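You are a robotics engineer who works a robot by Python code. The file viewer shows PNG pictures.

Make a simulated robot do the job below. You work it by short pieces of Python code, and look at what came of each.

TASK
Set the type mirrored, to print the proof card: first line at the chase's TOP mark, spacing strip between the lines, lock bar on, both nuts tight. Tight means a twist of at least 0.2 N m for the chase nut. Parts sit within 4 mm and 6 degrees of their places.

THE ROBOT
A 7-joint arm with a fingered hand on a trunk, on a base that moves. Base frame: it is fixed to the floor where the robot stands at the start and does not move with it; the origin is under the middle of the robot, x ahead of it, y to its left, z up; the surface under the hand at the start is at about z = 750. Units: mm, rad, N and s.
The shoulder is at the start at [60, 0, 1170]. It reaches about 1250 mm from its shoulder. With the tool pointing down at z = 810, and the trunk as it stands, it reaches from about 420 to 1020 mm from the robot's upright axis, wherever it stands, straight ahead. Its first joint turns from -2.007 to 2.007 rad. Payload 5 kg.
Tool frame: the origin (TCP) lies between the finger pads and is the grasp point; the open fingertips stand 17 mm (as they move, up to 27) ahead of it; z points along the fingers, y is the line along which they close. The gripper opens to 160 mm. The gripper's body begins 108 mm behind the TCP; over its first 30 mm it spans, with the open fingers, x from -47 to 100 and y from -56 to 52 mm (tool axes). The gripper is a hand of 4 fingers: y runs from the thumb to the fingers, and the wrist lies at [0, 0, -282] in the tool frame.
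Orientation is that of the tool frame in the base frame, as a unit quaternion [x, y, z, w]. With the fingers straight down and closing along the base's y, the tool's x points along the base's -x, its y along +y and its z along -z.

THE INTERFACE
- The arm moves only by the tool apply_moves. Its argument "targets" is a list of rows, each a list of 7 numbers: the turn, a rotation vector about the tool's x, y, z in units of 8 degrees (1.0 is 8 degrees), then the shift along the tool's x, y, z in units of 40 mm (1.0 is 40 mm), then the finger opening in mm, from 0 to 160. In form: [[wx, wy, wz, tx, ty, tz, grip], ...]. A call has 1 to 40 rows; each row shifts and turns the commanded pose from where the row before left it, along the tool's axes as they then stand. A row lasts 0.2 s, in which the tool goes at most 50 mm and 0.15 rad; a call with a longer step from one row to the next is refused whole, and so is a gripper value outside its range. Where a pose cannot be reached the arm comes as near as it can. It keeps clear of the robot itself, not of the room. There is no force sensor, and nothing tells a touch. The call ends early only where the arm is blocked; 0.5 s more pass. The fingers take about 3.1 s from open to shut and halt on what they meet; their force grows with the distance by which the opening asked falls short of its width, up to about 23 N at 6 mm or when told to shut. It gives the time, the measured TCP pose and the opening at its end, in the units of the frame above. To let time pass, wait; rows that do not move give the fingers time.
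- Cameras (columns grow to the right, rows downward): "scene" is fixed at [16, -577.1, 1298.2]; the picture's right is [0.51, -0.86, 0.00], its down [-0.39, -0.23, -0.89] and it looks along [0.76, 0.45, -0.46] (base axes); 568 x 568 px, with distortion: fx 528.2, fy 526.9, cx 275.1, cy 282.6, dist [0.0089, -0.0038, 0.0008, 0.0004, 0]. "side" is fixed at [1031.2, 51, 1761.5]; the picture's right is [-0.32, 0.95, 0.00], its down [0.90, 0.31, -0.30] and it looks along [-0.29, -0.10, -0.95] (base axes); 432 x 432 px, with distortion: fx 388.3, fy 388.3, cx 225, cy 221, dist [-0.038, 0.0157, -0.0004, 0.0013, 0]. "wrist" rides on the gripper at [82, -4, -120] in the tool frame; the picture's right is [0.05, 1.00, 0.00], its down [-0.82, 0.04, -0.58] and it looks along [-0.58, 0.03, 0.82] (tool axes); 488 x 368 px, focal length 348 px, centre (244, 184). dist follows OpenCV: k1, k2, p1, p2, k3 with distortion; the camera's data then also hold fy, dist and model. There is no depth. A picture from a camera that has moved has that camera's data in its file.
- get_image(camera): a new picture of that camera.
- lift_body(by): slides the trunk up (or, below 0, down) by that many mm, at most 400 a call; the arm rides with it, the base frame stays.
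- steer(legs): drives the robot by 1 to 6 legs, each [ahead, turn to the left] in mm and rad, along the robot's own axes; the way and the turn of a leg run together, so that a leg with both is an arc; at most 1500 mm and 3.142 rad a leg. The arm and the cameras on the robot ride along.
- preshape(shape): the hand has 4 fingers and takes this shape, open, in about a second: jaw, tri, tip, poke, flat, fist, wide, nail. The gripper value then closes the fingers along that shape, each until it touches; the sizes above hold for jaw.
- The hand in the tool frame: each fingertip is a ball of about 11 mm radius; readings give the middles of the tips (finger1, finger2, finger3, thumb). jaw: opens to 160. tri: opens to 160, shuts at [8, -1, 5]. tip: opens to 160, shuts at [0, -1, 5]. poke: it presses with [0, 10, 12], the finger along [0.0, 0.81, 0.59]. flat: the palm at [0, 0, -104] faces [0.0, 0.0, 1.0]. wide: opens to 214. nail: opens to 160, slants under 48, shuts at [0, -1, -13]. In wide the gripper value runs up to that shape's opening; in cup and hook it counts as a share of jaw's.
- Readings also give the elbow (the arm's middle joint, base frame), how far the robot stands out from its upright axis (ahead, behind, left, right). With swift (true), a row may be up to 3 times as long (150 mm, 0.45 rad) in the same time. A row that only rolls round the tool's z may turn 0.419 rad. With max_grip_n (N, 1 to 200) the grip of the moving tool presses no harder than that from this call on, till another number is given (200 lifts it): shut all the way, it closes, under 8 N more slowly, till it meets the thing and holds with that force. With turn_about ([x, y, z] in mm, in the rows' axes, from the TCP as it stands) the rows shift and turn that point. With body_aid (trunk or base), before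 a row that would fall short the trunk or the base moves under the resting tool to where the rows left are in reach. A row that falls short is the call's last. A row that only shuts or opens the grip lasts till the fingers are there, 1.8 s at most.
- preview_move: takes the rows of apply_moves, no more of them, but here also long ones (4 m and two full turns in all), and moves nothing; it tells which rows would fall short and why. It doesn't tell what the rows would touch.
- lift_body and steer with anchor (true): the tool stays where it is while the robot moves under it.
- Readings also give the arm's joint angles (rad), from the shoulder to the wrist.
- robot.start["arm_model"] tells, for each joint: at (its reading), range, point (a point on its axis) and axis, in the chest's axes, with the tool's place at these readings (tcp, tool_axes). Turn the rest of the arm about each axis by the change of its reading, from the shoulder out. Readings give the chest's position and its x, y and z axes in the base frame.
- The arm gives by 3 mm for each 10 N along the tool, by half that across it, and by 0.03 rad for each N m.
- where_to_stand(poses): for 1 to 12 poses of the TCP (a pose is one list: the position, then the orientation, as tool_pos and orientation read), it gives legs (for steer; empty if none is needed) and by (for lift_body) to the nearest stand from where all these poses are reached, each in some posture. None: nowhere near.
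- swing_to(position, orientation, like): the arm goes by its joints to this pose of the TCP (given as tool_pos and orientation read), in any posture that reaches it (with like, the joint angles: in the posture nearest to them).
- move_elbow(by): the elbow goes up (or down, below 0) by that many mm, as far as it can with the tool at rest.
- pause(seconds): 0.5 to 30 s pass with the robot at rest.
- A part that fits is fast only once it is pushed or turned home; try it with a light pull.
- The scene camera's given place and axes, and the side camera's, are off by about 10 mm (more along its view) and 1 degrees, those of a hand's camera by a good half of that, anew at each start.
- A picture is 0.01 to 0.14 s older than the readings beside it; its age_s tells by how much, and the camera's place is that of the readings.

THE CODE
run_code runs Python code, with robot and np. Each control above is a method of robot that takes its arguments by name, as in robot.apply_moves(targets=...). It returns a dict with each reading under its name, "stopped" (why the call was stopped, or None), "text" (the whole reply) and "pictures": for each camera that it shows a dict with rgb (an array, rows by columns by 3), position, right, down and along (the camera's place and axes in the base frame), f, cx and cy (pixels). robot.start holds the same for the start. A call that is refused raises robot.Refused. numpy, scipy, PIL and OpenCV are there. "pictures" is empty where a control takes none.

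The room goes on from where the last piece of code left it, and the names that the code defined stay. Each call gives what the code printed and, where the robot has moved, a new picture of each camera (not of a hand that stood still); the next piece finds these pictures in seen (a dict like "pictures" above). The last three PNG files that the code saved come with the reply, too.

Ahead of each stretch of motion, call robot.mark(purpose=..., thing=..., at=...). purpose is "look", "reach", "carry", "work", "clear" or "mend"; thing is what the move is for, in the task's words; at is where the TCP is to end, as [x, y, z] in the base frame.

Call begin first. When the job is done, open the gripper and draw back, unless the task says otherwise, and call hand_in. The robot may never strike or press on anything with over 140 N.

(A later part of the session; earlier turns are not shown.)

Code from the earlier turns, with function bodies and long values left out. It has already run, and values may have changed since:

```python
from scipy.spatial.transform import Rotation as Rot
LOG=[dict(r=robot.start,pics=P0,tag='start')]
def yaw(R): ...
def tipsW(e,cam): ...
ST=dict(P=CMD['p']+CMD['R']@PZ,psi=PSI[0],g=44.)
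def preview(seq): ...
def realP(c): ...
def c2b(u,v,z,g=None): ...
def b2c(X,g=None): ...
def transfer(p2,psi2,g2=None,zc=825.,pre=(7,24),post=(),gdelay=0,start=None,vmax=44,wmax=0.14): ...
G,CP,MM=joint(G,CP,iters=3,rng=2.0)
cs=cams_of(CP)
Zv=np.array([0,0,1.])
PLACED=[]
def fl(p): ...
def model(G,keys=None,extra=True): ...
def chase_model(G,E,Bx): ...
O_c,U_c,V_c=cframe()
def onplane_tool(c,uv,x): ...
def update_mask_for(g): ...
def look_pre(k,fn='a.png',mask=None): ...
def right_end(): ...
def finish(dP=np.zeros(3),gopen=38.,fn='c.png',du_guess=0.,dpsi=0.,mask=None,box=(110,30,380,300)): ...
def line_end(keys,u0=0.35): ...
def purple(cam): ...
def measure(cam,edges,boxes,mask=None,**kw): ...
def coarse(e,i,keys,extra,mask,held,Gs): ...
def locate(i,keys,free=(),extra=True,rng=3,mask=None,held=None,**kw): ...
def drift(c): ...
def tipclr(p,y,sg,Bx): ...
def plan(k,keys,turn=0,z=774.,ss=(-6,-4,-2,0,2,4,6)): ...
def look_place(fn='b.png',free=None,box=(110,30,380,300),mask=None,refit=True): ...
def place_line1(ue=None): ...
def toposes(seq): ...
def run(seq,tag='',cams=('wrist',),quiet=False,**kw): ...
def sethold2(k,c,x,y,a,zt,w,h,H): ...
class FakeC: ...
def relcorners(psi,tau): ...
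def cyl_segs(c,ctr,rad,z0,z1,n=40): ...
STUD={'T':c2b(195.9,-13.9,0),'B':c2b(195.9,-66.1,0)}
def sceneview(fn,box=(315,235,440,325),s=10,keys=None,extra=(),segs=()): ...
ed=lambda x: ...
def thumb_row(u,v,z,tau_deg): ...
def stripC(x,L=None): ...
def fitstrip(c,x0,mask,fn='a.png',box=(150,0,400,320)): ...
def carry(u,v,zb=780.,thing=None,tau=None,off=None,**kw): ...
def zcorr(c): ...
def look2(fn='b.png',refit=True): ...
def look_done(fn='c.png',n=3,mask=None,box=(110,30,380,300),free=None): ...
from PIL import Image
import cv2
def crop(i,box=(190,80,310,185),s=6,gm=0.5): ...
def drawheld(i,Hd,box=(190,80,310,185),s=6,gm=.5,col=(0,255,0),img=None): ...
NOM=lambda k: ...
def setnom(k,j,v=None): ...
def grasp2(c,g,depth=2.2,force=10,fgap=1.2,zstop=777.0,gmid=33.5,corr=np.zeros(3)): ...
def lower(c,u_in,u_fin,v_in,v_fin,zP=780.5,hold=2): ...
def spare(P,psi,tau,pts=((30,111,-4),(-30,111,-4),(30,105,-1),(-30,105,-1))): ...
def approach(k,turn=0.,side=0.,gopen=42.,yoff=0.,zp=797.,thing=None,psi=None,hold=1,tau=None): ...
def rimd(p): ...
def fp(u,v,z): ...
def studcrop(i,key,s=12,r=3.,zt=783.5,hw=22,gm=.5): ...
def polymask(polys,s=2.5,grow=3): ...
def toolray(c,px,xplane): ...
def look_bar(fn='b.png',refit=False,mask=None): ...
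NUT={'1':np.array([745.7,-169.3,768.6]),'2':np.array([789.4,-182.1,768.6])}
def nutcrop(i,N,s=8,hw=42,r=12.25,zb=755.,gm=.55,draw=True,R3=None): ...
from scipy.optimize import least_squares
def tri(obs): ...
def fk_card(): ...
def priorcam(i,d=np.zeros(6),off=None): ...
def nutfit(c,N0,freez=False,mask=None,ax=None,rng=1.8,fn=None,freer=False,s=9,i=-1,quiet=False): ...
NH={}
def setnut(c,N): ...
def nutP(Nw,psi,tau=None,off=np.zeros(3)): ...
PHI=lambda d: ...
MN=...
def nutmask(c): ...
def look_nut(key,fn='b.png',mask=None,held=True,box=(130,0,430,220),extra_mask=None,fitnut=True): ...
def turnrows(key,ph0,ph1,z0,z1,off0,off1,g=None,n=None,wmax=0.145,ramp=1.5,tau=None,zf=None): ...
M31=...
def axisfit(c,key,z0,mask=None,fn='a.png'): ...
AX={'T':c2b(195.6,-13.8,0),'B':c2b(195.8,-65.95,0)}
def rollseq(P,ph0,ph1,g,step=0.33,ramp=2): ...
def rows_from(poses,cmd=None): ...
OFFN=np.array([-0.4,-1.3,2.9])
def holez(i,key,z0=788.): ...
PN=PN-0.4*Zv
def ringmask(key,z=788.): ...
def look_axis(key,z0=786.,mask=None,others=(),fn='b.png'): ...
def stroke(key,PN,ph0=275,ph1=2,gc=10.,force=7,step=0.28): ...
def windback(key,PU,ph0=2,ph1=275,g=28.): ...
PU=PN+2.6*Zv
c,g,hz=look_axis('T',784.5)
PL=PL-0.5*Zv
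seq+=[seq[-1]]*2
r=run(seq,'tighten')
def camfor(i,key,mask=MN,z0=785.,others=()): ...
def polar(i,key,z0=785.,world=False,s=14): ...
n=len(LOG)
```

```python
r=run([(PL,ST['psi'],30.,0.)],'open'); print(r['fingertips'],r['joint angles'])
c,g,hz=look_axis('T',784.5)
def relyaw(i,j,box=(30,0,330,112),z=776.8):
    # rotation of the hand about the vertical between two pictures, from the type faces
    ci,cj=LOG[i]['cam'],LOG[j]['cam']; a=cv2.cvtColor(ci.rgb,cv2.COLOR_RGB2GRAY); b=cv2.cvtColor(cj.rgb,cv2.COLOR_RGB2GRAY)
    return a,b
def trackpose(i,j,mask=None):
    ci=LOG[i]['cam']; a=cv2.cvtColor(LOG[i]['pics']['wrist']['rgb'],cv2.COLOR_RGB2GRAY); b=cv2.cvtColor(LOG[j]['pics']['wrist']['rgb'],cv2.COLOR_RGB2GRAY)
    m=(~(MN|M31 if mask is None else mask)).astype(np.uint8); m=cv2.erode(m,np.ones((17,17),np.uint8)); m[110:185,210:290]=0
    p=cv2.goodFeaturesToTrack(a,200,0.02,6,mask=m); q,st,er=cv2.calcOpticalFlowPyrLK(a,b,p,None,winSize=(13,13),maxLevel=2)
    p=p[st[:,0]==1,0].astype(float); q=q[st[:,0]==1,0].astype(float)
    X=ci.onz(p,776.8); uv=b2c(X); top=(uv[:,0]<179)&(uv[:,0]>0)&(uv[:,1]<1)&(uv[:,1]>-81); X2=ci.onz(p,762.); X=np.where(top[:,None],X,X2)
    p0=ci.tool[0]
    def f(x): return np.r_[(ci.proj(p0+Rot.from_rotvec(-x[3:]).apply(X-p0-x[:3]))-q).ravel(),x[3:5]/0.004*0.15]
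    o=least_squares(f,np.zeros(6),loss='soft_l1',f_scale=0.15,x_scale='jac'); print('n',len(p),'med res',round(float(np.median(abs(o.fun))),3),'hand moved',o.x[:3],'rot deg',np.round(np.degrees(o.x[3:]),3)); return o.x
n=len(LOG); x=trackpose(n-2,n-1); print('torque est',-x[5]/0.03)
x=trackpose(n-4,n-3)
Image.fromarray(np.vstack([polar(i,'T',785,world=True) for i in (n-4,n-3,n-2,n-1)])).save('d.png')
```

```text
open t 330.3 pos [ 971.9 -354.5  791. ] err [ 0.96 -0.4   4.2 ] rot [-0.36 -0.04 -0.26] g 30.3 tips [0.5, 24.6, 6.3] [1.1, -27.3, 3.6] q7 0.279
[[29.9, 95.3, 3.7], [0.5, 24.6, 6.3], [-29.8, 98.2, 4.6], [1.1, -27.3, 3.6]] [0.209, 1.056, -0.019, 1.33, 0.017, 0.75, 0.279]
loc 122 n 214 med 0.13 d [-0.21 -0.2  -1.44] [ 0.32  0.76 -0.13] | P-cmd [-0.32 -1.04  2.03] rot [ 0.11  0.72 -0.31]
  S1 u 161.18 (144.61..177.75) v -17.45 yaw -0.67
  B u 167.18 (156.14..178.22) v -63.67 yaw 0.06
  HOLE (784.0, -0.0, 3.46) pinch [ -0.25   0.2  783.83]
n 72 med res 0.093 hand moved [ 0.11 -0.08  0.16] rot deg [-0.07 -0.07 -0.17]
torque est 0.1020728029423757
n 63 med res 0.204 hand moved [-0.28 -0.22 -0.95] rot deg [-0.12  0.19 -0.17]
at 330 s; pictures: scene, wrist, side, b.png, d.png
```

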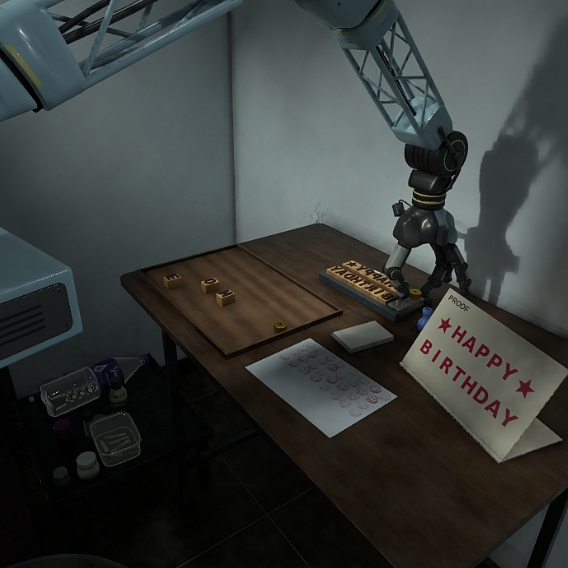

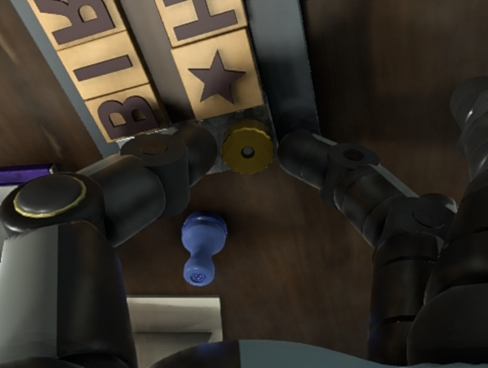

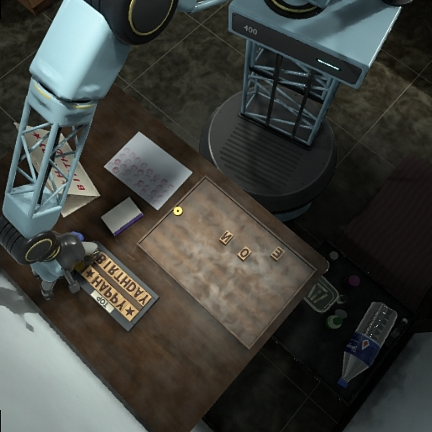

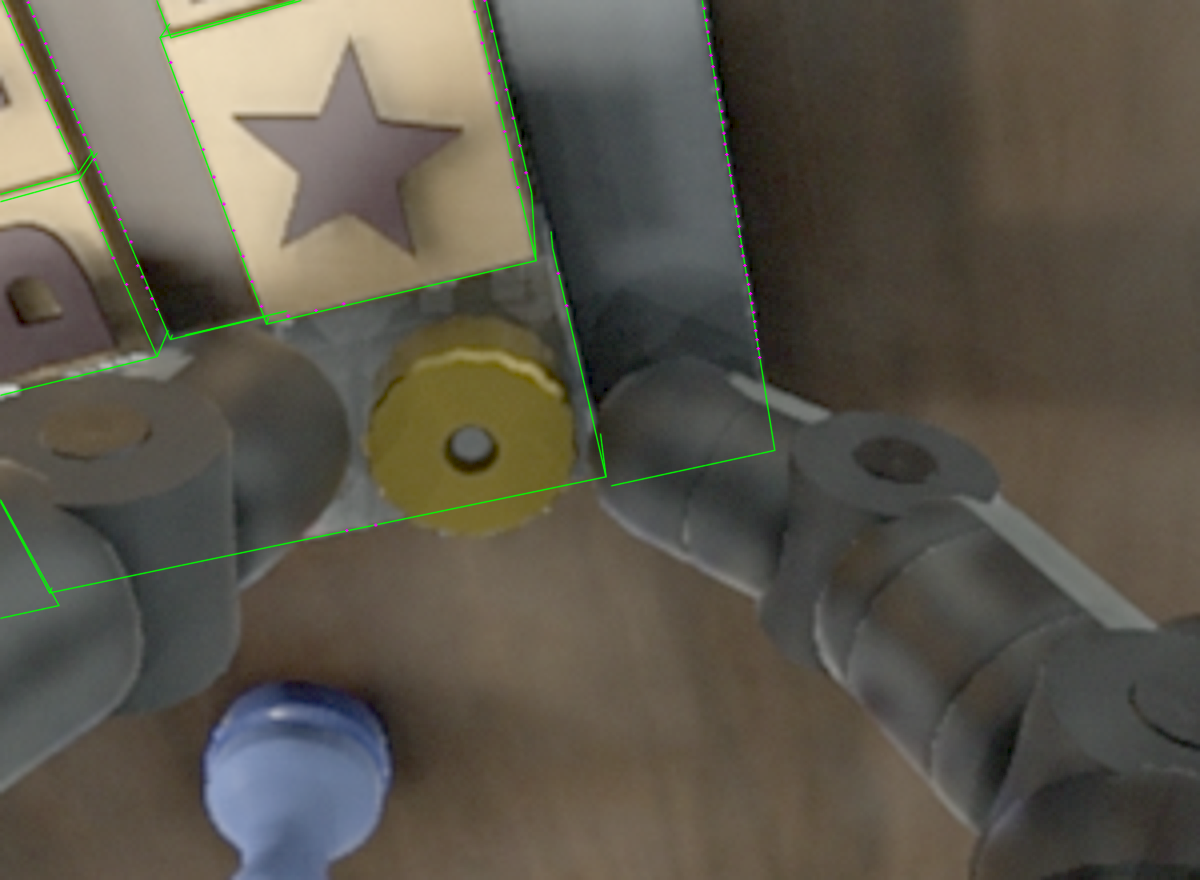

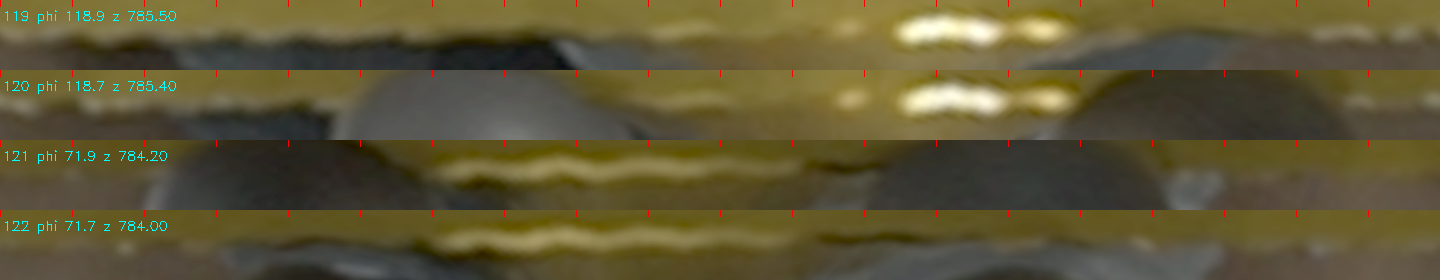

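```python
iA,iB=119,122
seq=rollseq(PL,72,119,30.,step=0.25); seq+=[seq[-1]]
r=run(seq,'back nut'); camfor(len(LOG)-1,'T',mask=M31); iA2=len(LOG)-1
r=run([(PL,ST['psi'],0.,0.)],'firm grip',max_grip_n=200); print(r['fingertips']); camfor(len(LOG)-1,'T')
seq=rollseq(PL,119,71,0.,step=0.11,ramp=1)
r=run(seq,'tighten'); print(r['fingertips'],r['joint angles']); camfor(len(LOG)-1,'T')
n=len(LOG)
Image.fromarray(np.vstack([polar(i,'T',785,world=True) for i in (iA,iA2,n-2,121,iB,n-1)])).save('d.png')
Image.fromarray(np.vstack([np.hstack([crop(i,(205,110,290,190),s=7) for i in ii]) for ii in ((iA,iA2),(121,n-1))])).save('a.png')
```

```text
back nut t 331.8 pos [ 971.  -354.   789.7] err [0.06 0.1  2.9 ] rot [-0.17  0.15 -0.31] g 30.2 tips [0.5, 24.6, 6.3] [0.2, -26.0, 2.1] q7 -0.394
loc 123 n 197 med 0.15 d [-0.86 -0.07 -0.19] [ 0.17  0.02 -0.06] | P-cmd [-1.45 -0.71  2.31] rot [ 0.03  0.14 -0.22]
firm grip t 332.9 pos [ 969.9 -354.1  791.1] err [-1.04 -0.    4.3 ] rot [-0.19  0.48 -0.15] g 20.9 tips [0.4, 20.9, 5.4] [0.2, -22.4, 4.1] q7 -0.396
[[29.9, 122.8, -12.8], [0.4, 20.9, 5.4], [-29.8, 123.8, -14.1], [0.2, -22.4, 4.1]]
loc 124 n 202 med 0.17 d [-0.95 -0.29 -0.27] [ 0.24 -0.06 -0.01] | P-cmd [-1.93 -1.39  3.15] rot [ 0.09  0.27 -0.11]
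tighten t 335.1 pos [ 970.  -354.   790.7] err [-0.94  0.1   3.9 ] rot [-0.26  0.01  0.49] g 20.0 tips [-0.4, 20.0, 5.9] [0.0, -21.1, 3.1] q7 0.281
[[29.5, 96.0, 3.9], [-0.4, 20.0, 5.9], [-29.9, 95.0, 3.8], [0.0, -21.1, 3.1]] [0.206, 1.056, -0.026, 1.332, 0.028, 0.752, 0.281]
loc 125 n 229 med 0.12 d [-0.49 -0.63 -0.95] [ 0.54  0.53 -0.  ] | P-cmd [-1.6  -1.24  1.99] rot [0.31 0.52 0.28]
at 335 s; pictures: scene, wrist, side, d.png, a.png
```

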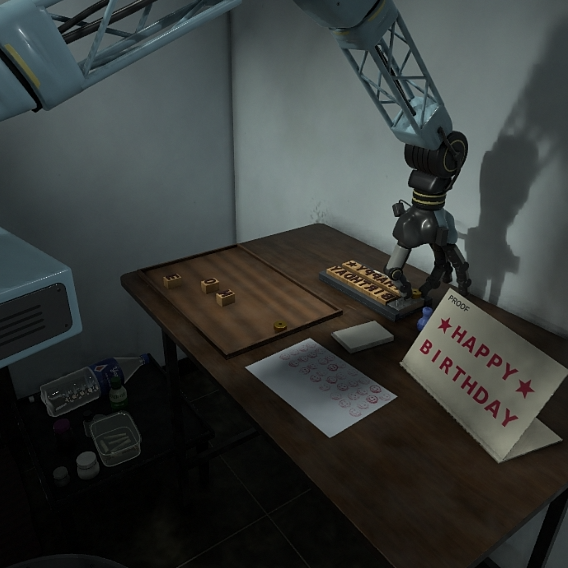

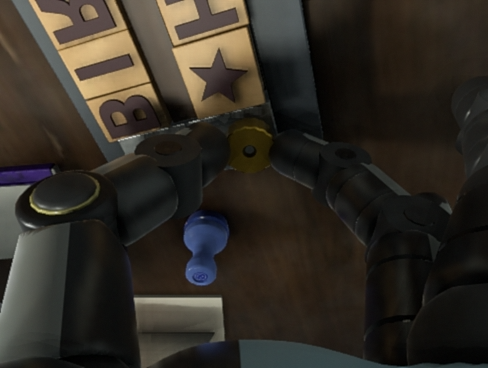

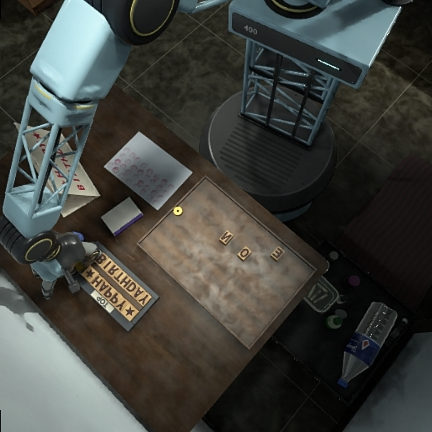

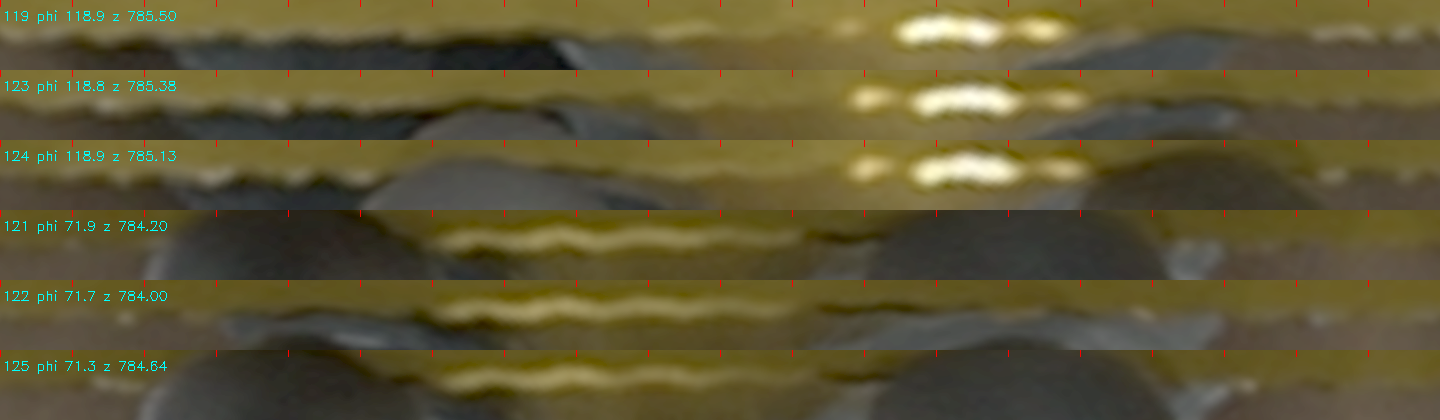

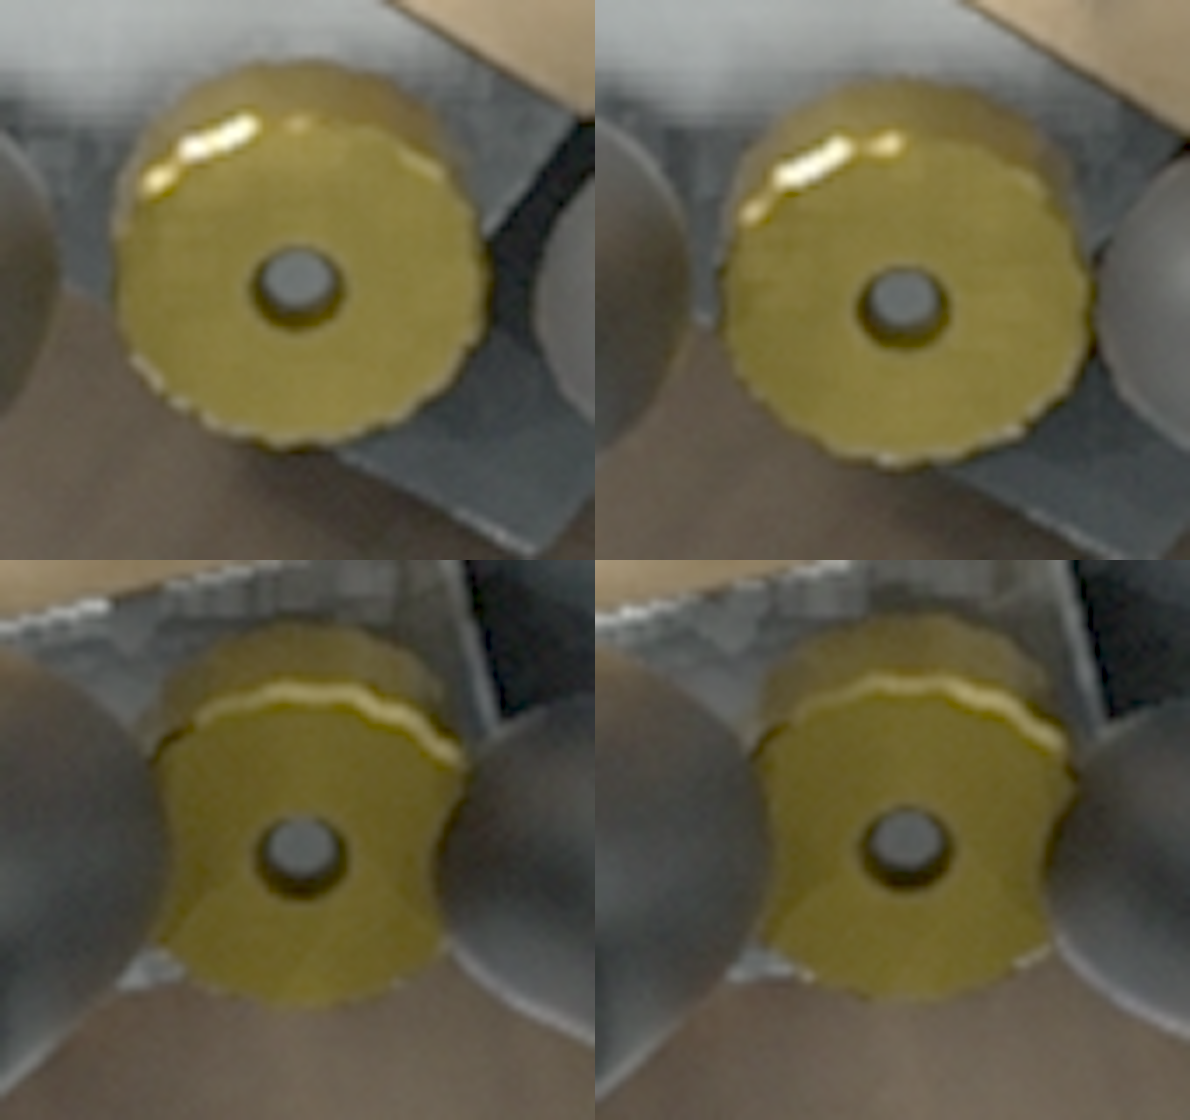

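```python
r=run([(PL,ST['psi'],31.,0.)],'open'); camfor(len(LOG)-1,'T',mask=M31); n=len(LOG); x=trackpose(n-2,n-1); print('torque est',-x[5]/0.03)
seq=rollseq(PL,71,83,31.,step=0.15,ramp=1); seq+=[seq[-1],(PL,PHI(83),0.,0.),(PL,PHI(83),0.,0.),(PL,PHI(83),0.,0.)]
r=run(seq,'firm grip',max_grip_n=200); print(r['fingertips']); camfor(len(LOG)-1,'T')
seq=rollseq(PL,83,71,0.,step=0.07,ramp=1)
r=run(seq,'tighten'); print(r['fingertips'],r['joint angles']); camfor(len(LOG)-1,'T')
n=len(LOG)
Image.fromarray(np.vstack([polar(i,'T',785,world=True) for i in (121,125,n-3,n-2,n-1)])).save('d.png')
Image.fromarray(np.hstack([crop(i,(205,110,290,190),s=7) for i in (125,n-1)])).save('a.png')
```

```text
open t 336.4 pos [ 971.  -353.7  789.6] err [0.06 0.4  2.8 ] rot [-0.47 -0.09 -0.23] g 32.2 tips [0.0, 24.7, 6.1] [0.2, -26.2, 2.5] q7 0.288
loc 126 n 222 med 0.14 d [-0.49 -0.42 -1.16] [ 0.36  0.82 -0.16] | P-cmd [-0.98 -1.21  1.48] rot [ 0.11  0.76 -0.28]
n 75 med res 0.154 hand moved [ 0.55 -0.14 -0.25] rot deg [-0.02 -0.16 -0.61]
torque est 0.3551686337120901
firm grip t 339.1 pos [ 969.7 -354.1  790.7] err [-1.24 -0.    3.9 ] rot [-0.16  0.04 -0.29] g 18.5 tips [-0.6, 20.3, 6.3] [-0.3, -19.3, 3.3] q7 0.133
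[[30.8, 103.5, 0.8], [-0.6, 20.3, 6.3], [-29.3, 102.1, 1.2], [-0.3, -19.3, 3.3]]
loc 127 n 210 med 0.06 d [-0.36  0.27 -0.61] [ 0.74  0.16 -0.13] | P-cmd [-1.39 -0.43  2.43] rot [ 0.66  0.2  -0.33]
tighten t 340.2 pos [ 969.8 -354.6  790.7] err [-1.14 -0.5   3.9 ] rot [-0.09  0.21  0.38] g 18.6 tips [-0.6, 20.3, 6.3] [0.5, -21.4, 2.6] q7 0.293
[[30.1, 99.2, 2.3], [-0.6, 20.3, 6.3], [-30.3, 96.7, 4.7], [0.5, -21.4, 2.6]] [0.216, 1.059, -0.007, 1.323, 0.005, 0.763, 0.293]
loc 128 n 219 med 0.13 d [-0.49 -0.43 -0.92] [0.49 0.8  0.02] | P-cmd [-1.5  -1.3   1.98] rot [0.41 0.99 0.3 ]
at 340 s; pictures: scene, wrist, side, d.png, a.png
```

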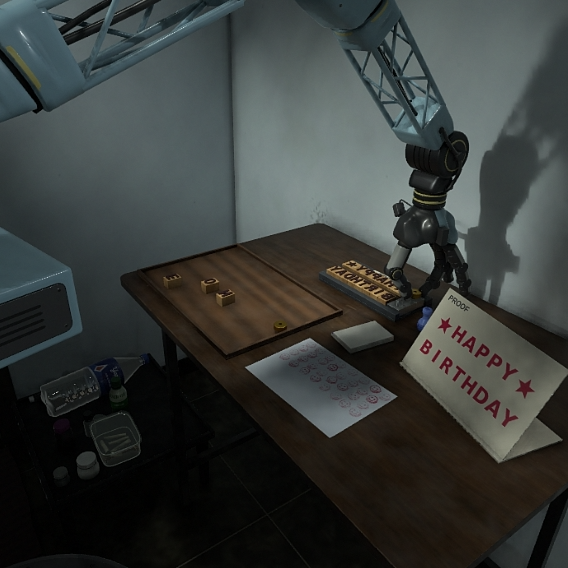

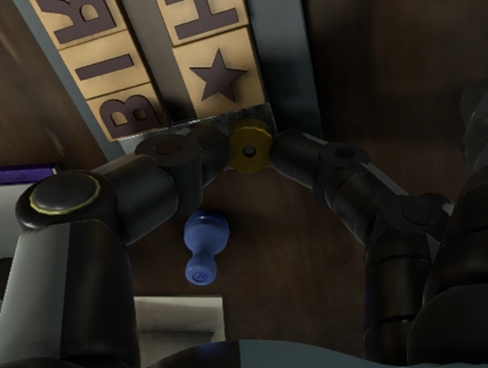

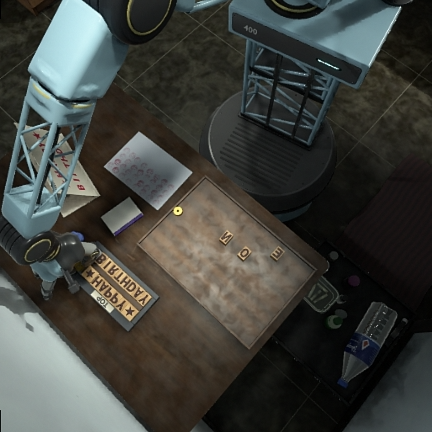

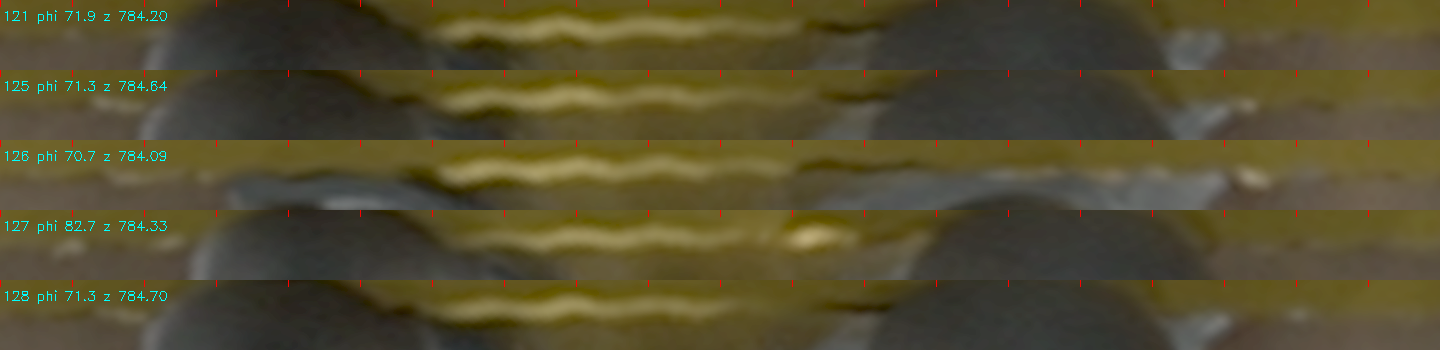

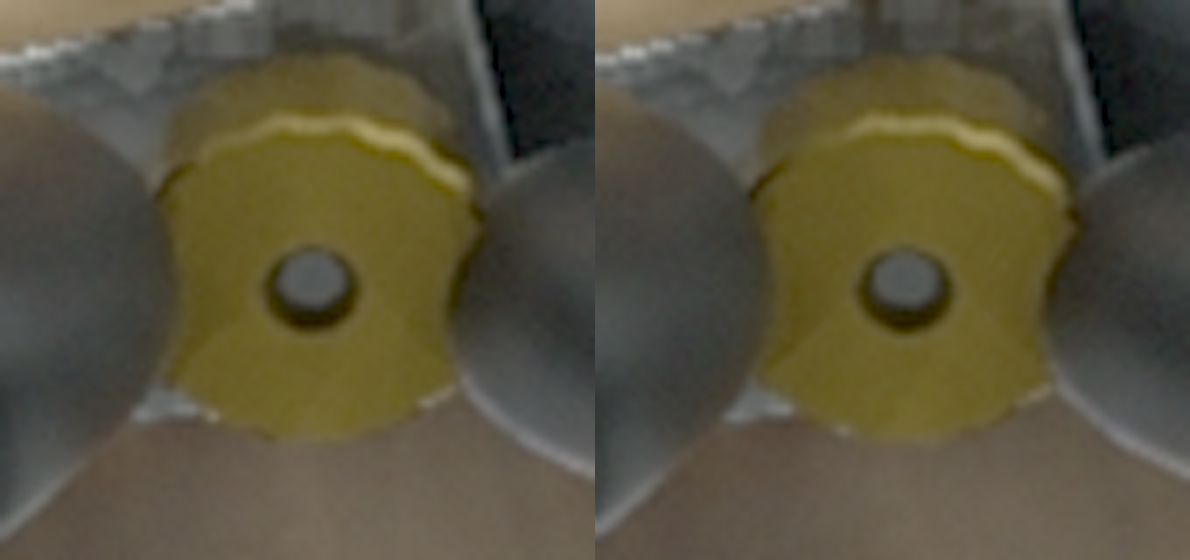

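```python
print('card corner',[np.round(b2c(cs['sc'].onz(np.array(p,float),751.3)),0) for p in ((400,365.),)], b2c(cs['sd'].onz(np.array((100.5,195.5)),751.3)))
robot.mark(purpose='clear',thing='first nut',at=fl(np.r_[AX['T'][:2],815]))
r=run([(PL,ST['psi'],32.,0.)],'open'); camfor(len(LOG)-1,'T',mask=M31); n=len(LOG); x=trackpose(n-2,n-1); print('torque est',-x[5]/0.03)
NUT['1']=np.array([745.6,-169.6,768.6]); N=NUT['1']; psi=np.radians(156.); OFF=np.array([-0.3,0.,2.2])
robot.mark(purpose='reach',thing='second nut',at=fl(np.r_[N[:2],775]))
seq=transfer(np.r_[N[:2],793.]-OFF,psi,35.,zc=830,pre=(7,26),wmax=0.146); seq+=[seq[-1]]*2
pv=preview(seq); print(pv,len(seq))
if pv.startswith('every'):
    r=run(seq,'pre nut1'); print(r['fingertips'],r['joint angles'])
    c=priorcam(len(LOG)-1); print(realP(c),realP(c)-ST['P']); N=nutfit(c,NUT['1'],freer=True,fn='a.png',rng=3)
```

```text
card corner [array([ 316., -189.,  751.])] [ 307.67 -187.11  751.3 ]
open t 341.7 pos [ 971.9 -354.6  790.2] err [ 0.96 -0.5   3.4 ] rot [-0.2   0.16 -0.13] g 34.5 tips [0.4, 26.8, 5.9] [0.3, -28.6, 3.4] q7 0.302
loc 129 n 221 med 0.14 d [-0.7  -0.67 -1.09] [ 0.3   1.09 -0.14] | P-cmd [-0.57 -1.96  1.71] rot [ 0.21  1.23 -0.26]
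n 70 med res 0.168 hand moved [ 0.76 -0.82  0.06] rot deg [-0.22 -0.22 -0.55]
torque est 0.3177408308727853
every row is in reach
fingertips at the last pose, as now bent (base frame): [[622.0, -145.0, 810.0], [722.0, -157.0, 791.0], [646.0, -90.0, 811.0], [773.0, -180.0, 794.0]] 30
pre nut1 t 348.0 pos [ 745.8 -169.1  797.3] err [-0.1  0.5  1.5] rot [-0.25 -0.03 -0.5 ] g 33.9 tips [0.4, 26.8, 5.9] [0.3, -29.4, 3.7] q7 -2.032
[[30.6, 125.5, -15.4], [0.4, 26.8, 5.9], [-29.6, 125.2, -15.6], [0.3, -29.4, 3.7]] [0.571, 0.843, 0.592, 2.143, -1.084, 0.494, -2.032]
[ 745.6  -169.46  792.28] [-0.3   0.14  1.48]
nut [ 745.52 -169.54  768.6 ] R 12.87 rh 3.07 n 120 9 hole-only offset [0. 0.]
at 348 s; pictures: scene, wrist, side, a.png
```

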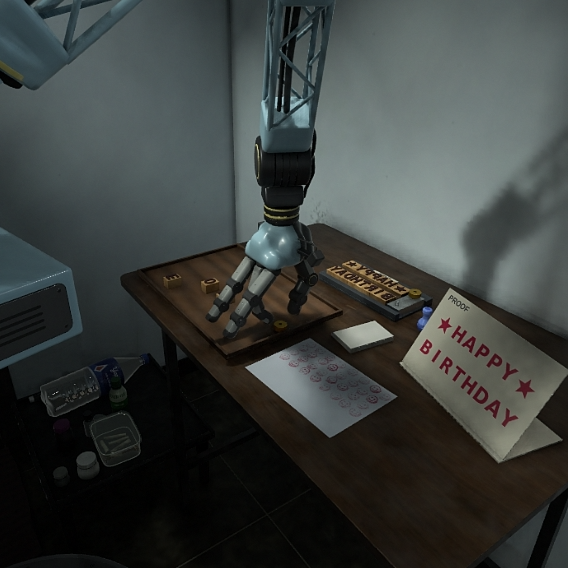

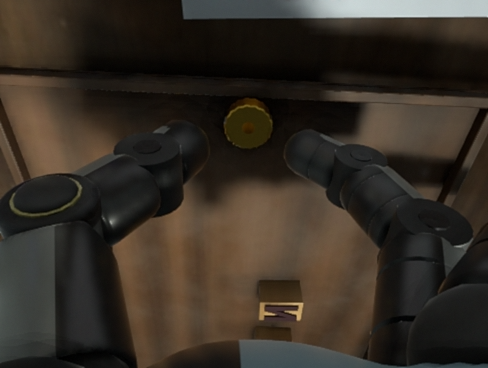

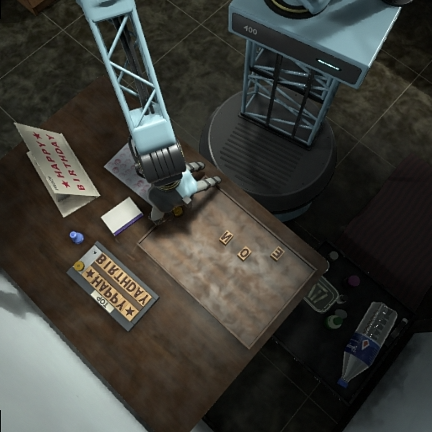

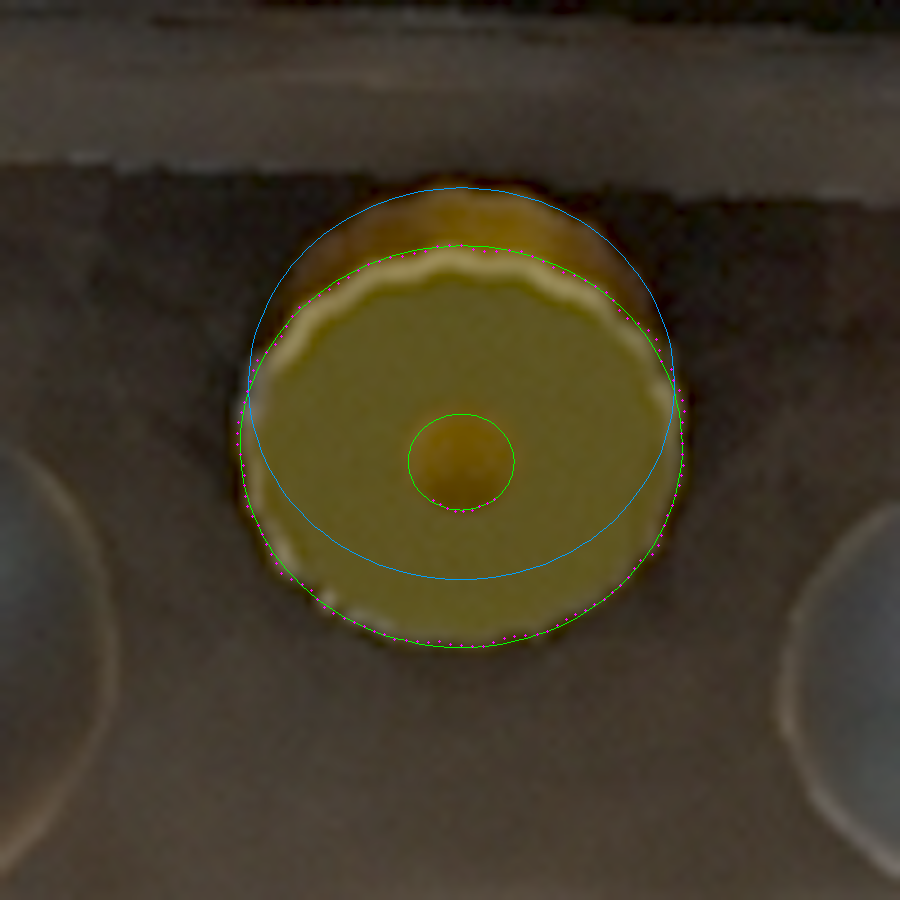

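```python
off=realP(c)-ST['P']; off[2]=1.7; psi=ST['psi']
tgt=np.r_[N[:2],769.1]-off; dz=ST['P'][2]-tgt[2]
seq=[(tgt+Zv*dz*f,psi,35.,0.) for f in (0.8,0.48,0.18,0.03,0)]+[(tgt,psi,17.,0.)]
r=run(seq,'grip nut1',max_grip_n=10); print(r['grip_width'],r['fingertips'])
c=priorcam(len(LOG)-1); print(realP(c),realP(c)-ST['P']); N=nutfit(c,np.r_[N[:2],768.6],freer=True,fn='a.png',mask=MN); setnut(c,N)
```

```text
grip nut1 t 350.5 pos [ 746.8 -169.8  772.9] err [ 0.98 -0.12  0.5 ] rot [-0.25 -0.03 -0.5 ] g 19.3 tips [1.1, 18.6, 6.4] [-0.2, -21.8, 5.1] q7 -1.988
19.3 [[30.2, 112.3, -5.0], [1.1, 18.6, 6.4], [-29.3, 112.5, -3.3], [-0.2, -21.8, 5.1]]
[ 746.38 -169.8   768.27] [ 0.56 -0.11  0.87]
nut [ 746.78 -170.63  768.6 ] R 12.80 rh 2.64 n 68 22 hole-only offset [0.23 0.02]
nut top in tool [ 0.6  -0.71  4.67]
at 350 s; pictures: scene, wrist, side, a.png
```

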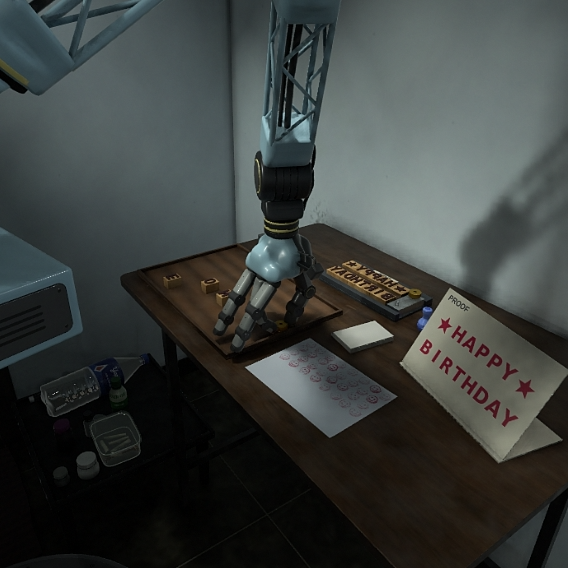

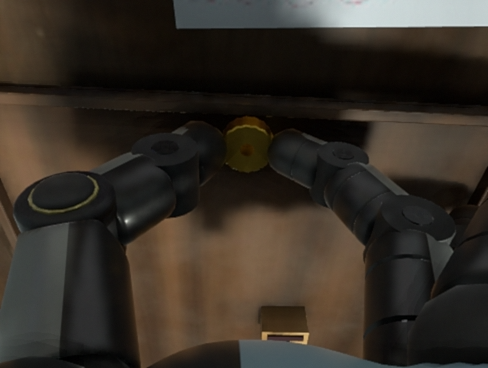

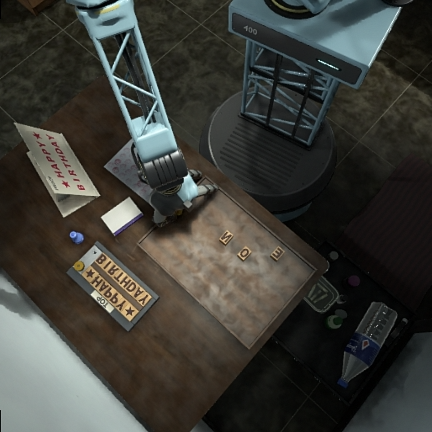

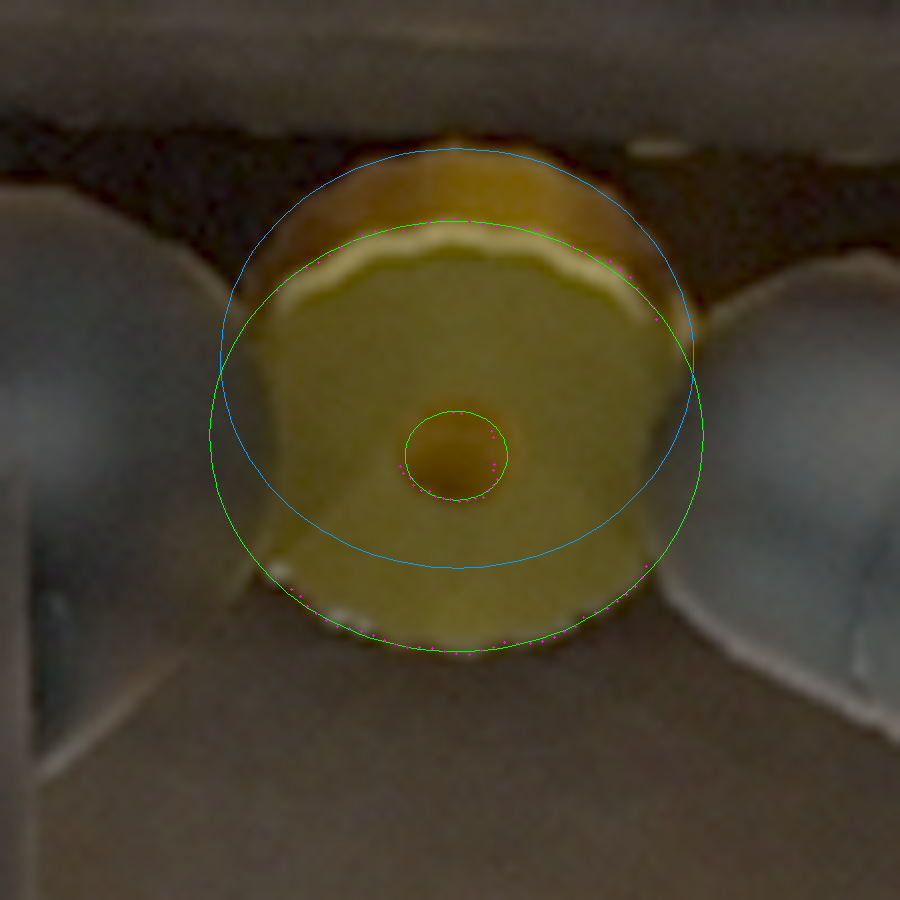

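```python
NH['t']=np.array([0.55,-0.45,4.9]); AX['B']=c2b(195.7,-65.9,0); STUD['B']=AX['B'].copy(); STUD['T']=AX['T'].copy()
OFFN=np.array([-0.4,-1.0,2.0]); OFFC=OFFN.copy(); psi=PHI(285); P=nutP(np.r_[AX['B'][:2],803.],psi,off=OFFN)
robot.mark(purpose='carry',thing='second nut',at=fl(np.r_[AX['B'][:2],795]))
seq=transfer(P,psi,zc=828,pre=(7,23)); seq+=[seq[-1]]*2
pv=preview(seq); print(pv,len(seq))
if pv.startswith('every'):
    r=run(seq,'hover nut1'); print(r['grip_width'],r['fingertips'],r['joint angles'])
    c,g=look_nut('B',extra_mask=ringmask('T',785.),box=(100,30,400,250))
```

```text
every row is in reach
fingertips at the last pose, as now bent (base frame): [[808.0, -349.0, 813.0], [903.0, -331.0, 802.0], [815.0, -290.0, 812.0], [944.0, -337.0, 804.0]] 12
hover nut1 t 353.1 pos [ 922.4 -334.   810.5] err [0.31 0.1  4.6 ] rot [ 0.1   0.24 -0.18] g 19.0 tips [1.1, 18.6, 6.4] [-0.2, -21.8, 5.1] q7 -2.819
19.0 [[30.1, 94.0, 4.9], [1.1, 18.6, 6.4], [-29.5, 94.6, 4.7], [-0.2, -21.8, 5.1]] [0.705, 1.122, 0.768, 1.518, -0.929, 0.899, -2.819]
loc 132 n 147 med 0.15 d [-0.81 -0.94  0.18] [ 0.15  0.09 -0.11] | P-cmd [-0.92 -1.43  3.64] rot [ 0.16  0.22 -0.24]
  nut top (model) rel. stud [  0.6   -0.32 804.64] bar [195.27 -39.29] pinch z 804.54
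nut [ 921.43 -336.4   804.64] R 12.56 rh 3.18 n 55 40 hole-only offset [-0.01  0.06]
  nut fit rel. stud [  0.89  -0.33 804.64] in tool [ 0.83 -0.37  4.9 ]
at 353 s; pictures: scene, wrist, side, b.png, a.png
```

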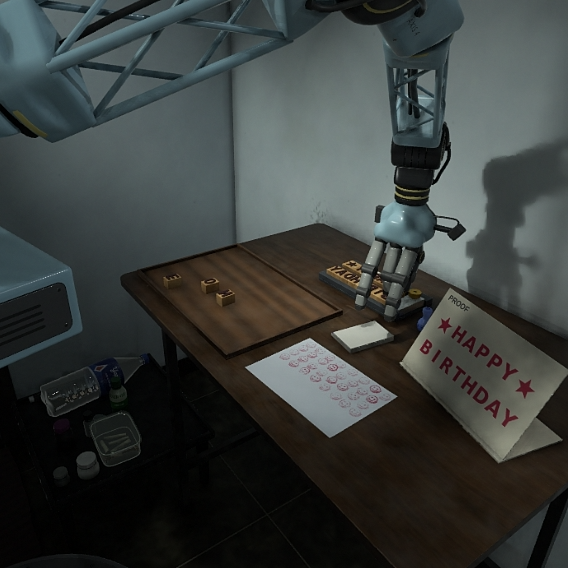

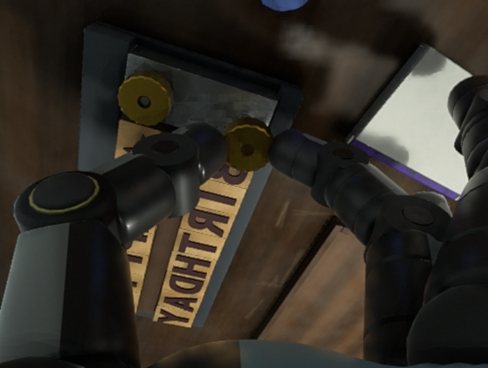

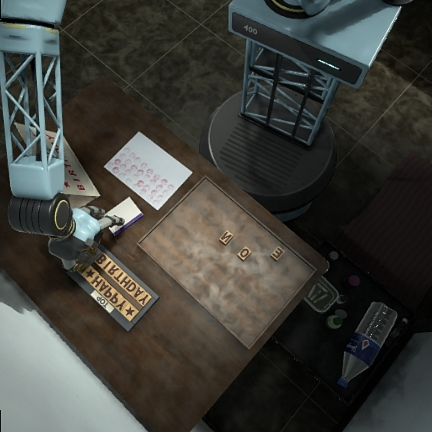

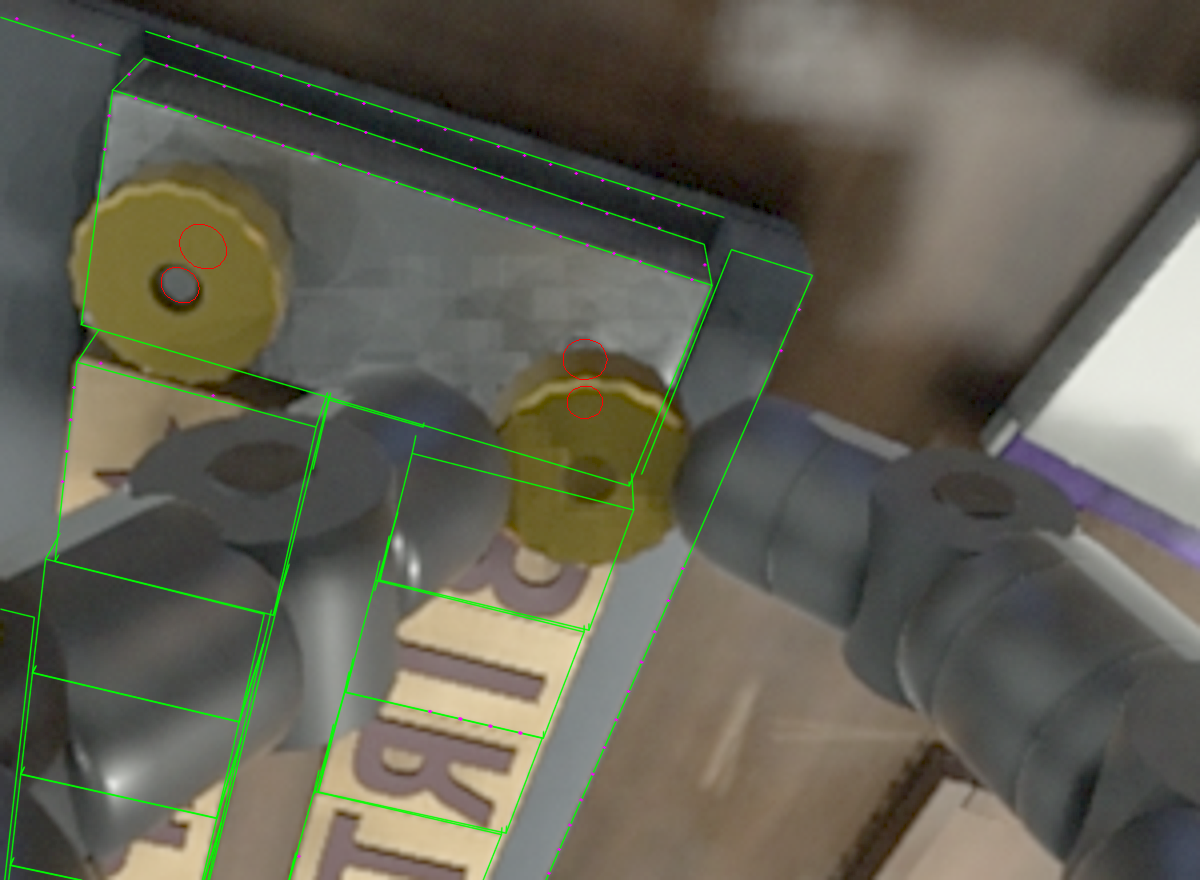

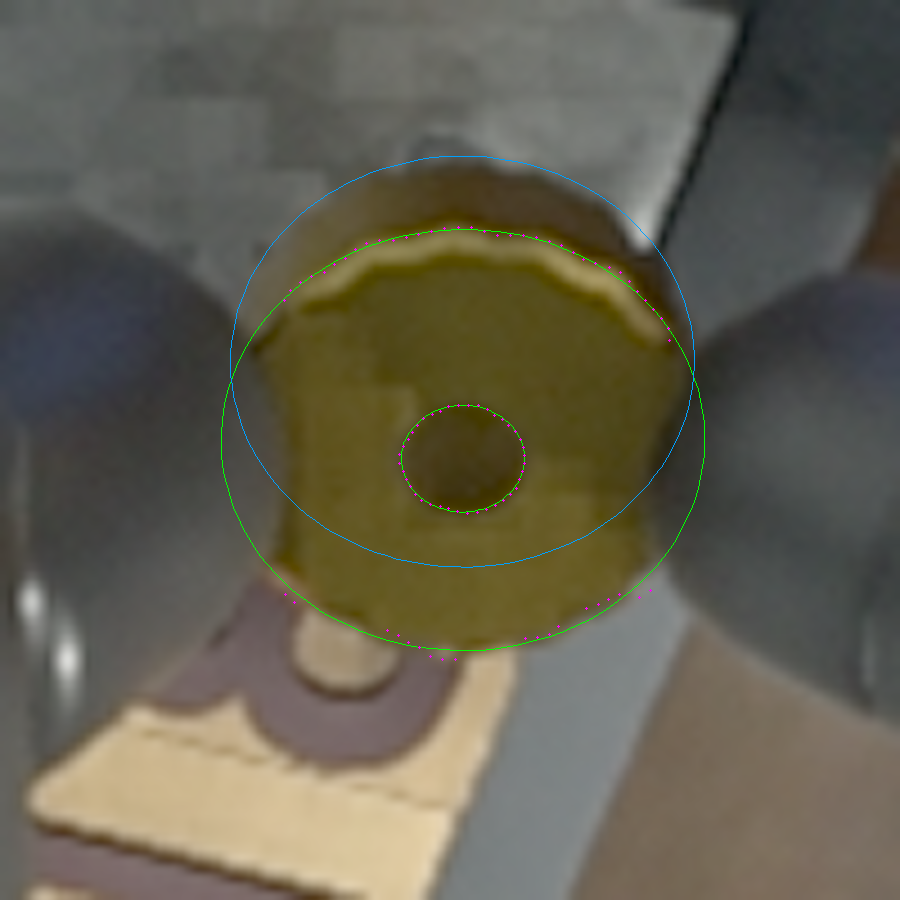

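```python
NH['t']=np.array([0.58,-0.37,5.3])
P1=ST['P']-0.6*U_c+0.35*V_c; a=(ST['psi'],ST['g'])
r=run([(P1-d*Zv,)+a for d in (2,4.2,5,5)],'low nut1'); c,g=look_nut('B',extra_mask=ringmask('T',785.),box=(100,30,400,250))
```

```text
low nut1 t 353.9 pos [ 921.9 -333.1  803.3] err [-0.74  0.58  2.4 ] rot [ 0.01  0.16 -0.18] g 19.0 tips [1.1, 18.6, 6.4] [-0.2, -21.8, 5.1] q7 -2.81
loc 133 n 150 med 0.13 d [-0.34 -1.02 -0.15] [ 0.07  0.15 -0.09] | P-cmd [-0.95 -1.54  2.09] rot [ 0.08  0.26 -0.22]
  nut top (model) rel. stud [  0.16  -0.02 797.68] bar [195.3 -39.3] pinch z 797.99
nut [ 921.93 -335.66  797.68] R 12.82 rh 3.18 n 62 28 hole-only offset [-0.04 -0.19]
  nut fit rel. stud [  0.01  -0.14 797.68] in tool [ 0.4 -0.3  5.3]
at 354 s; pictures: scene, wrist, side, b.png, a.png
```

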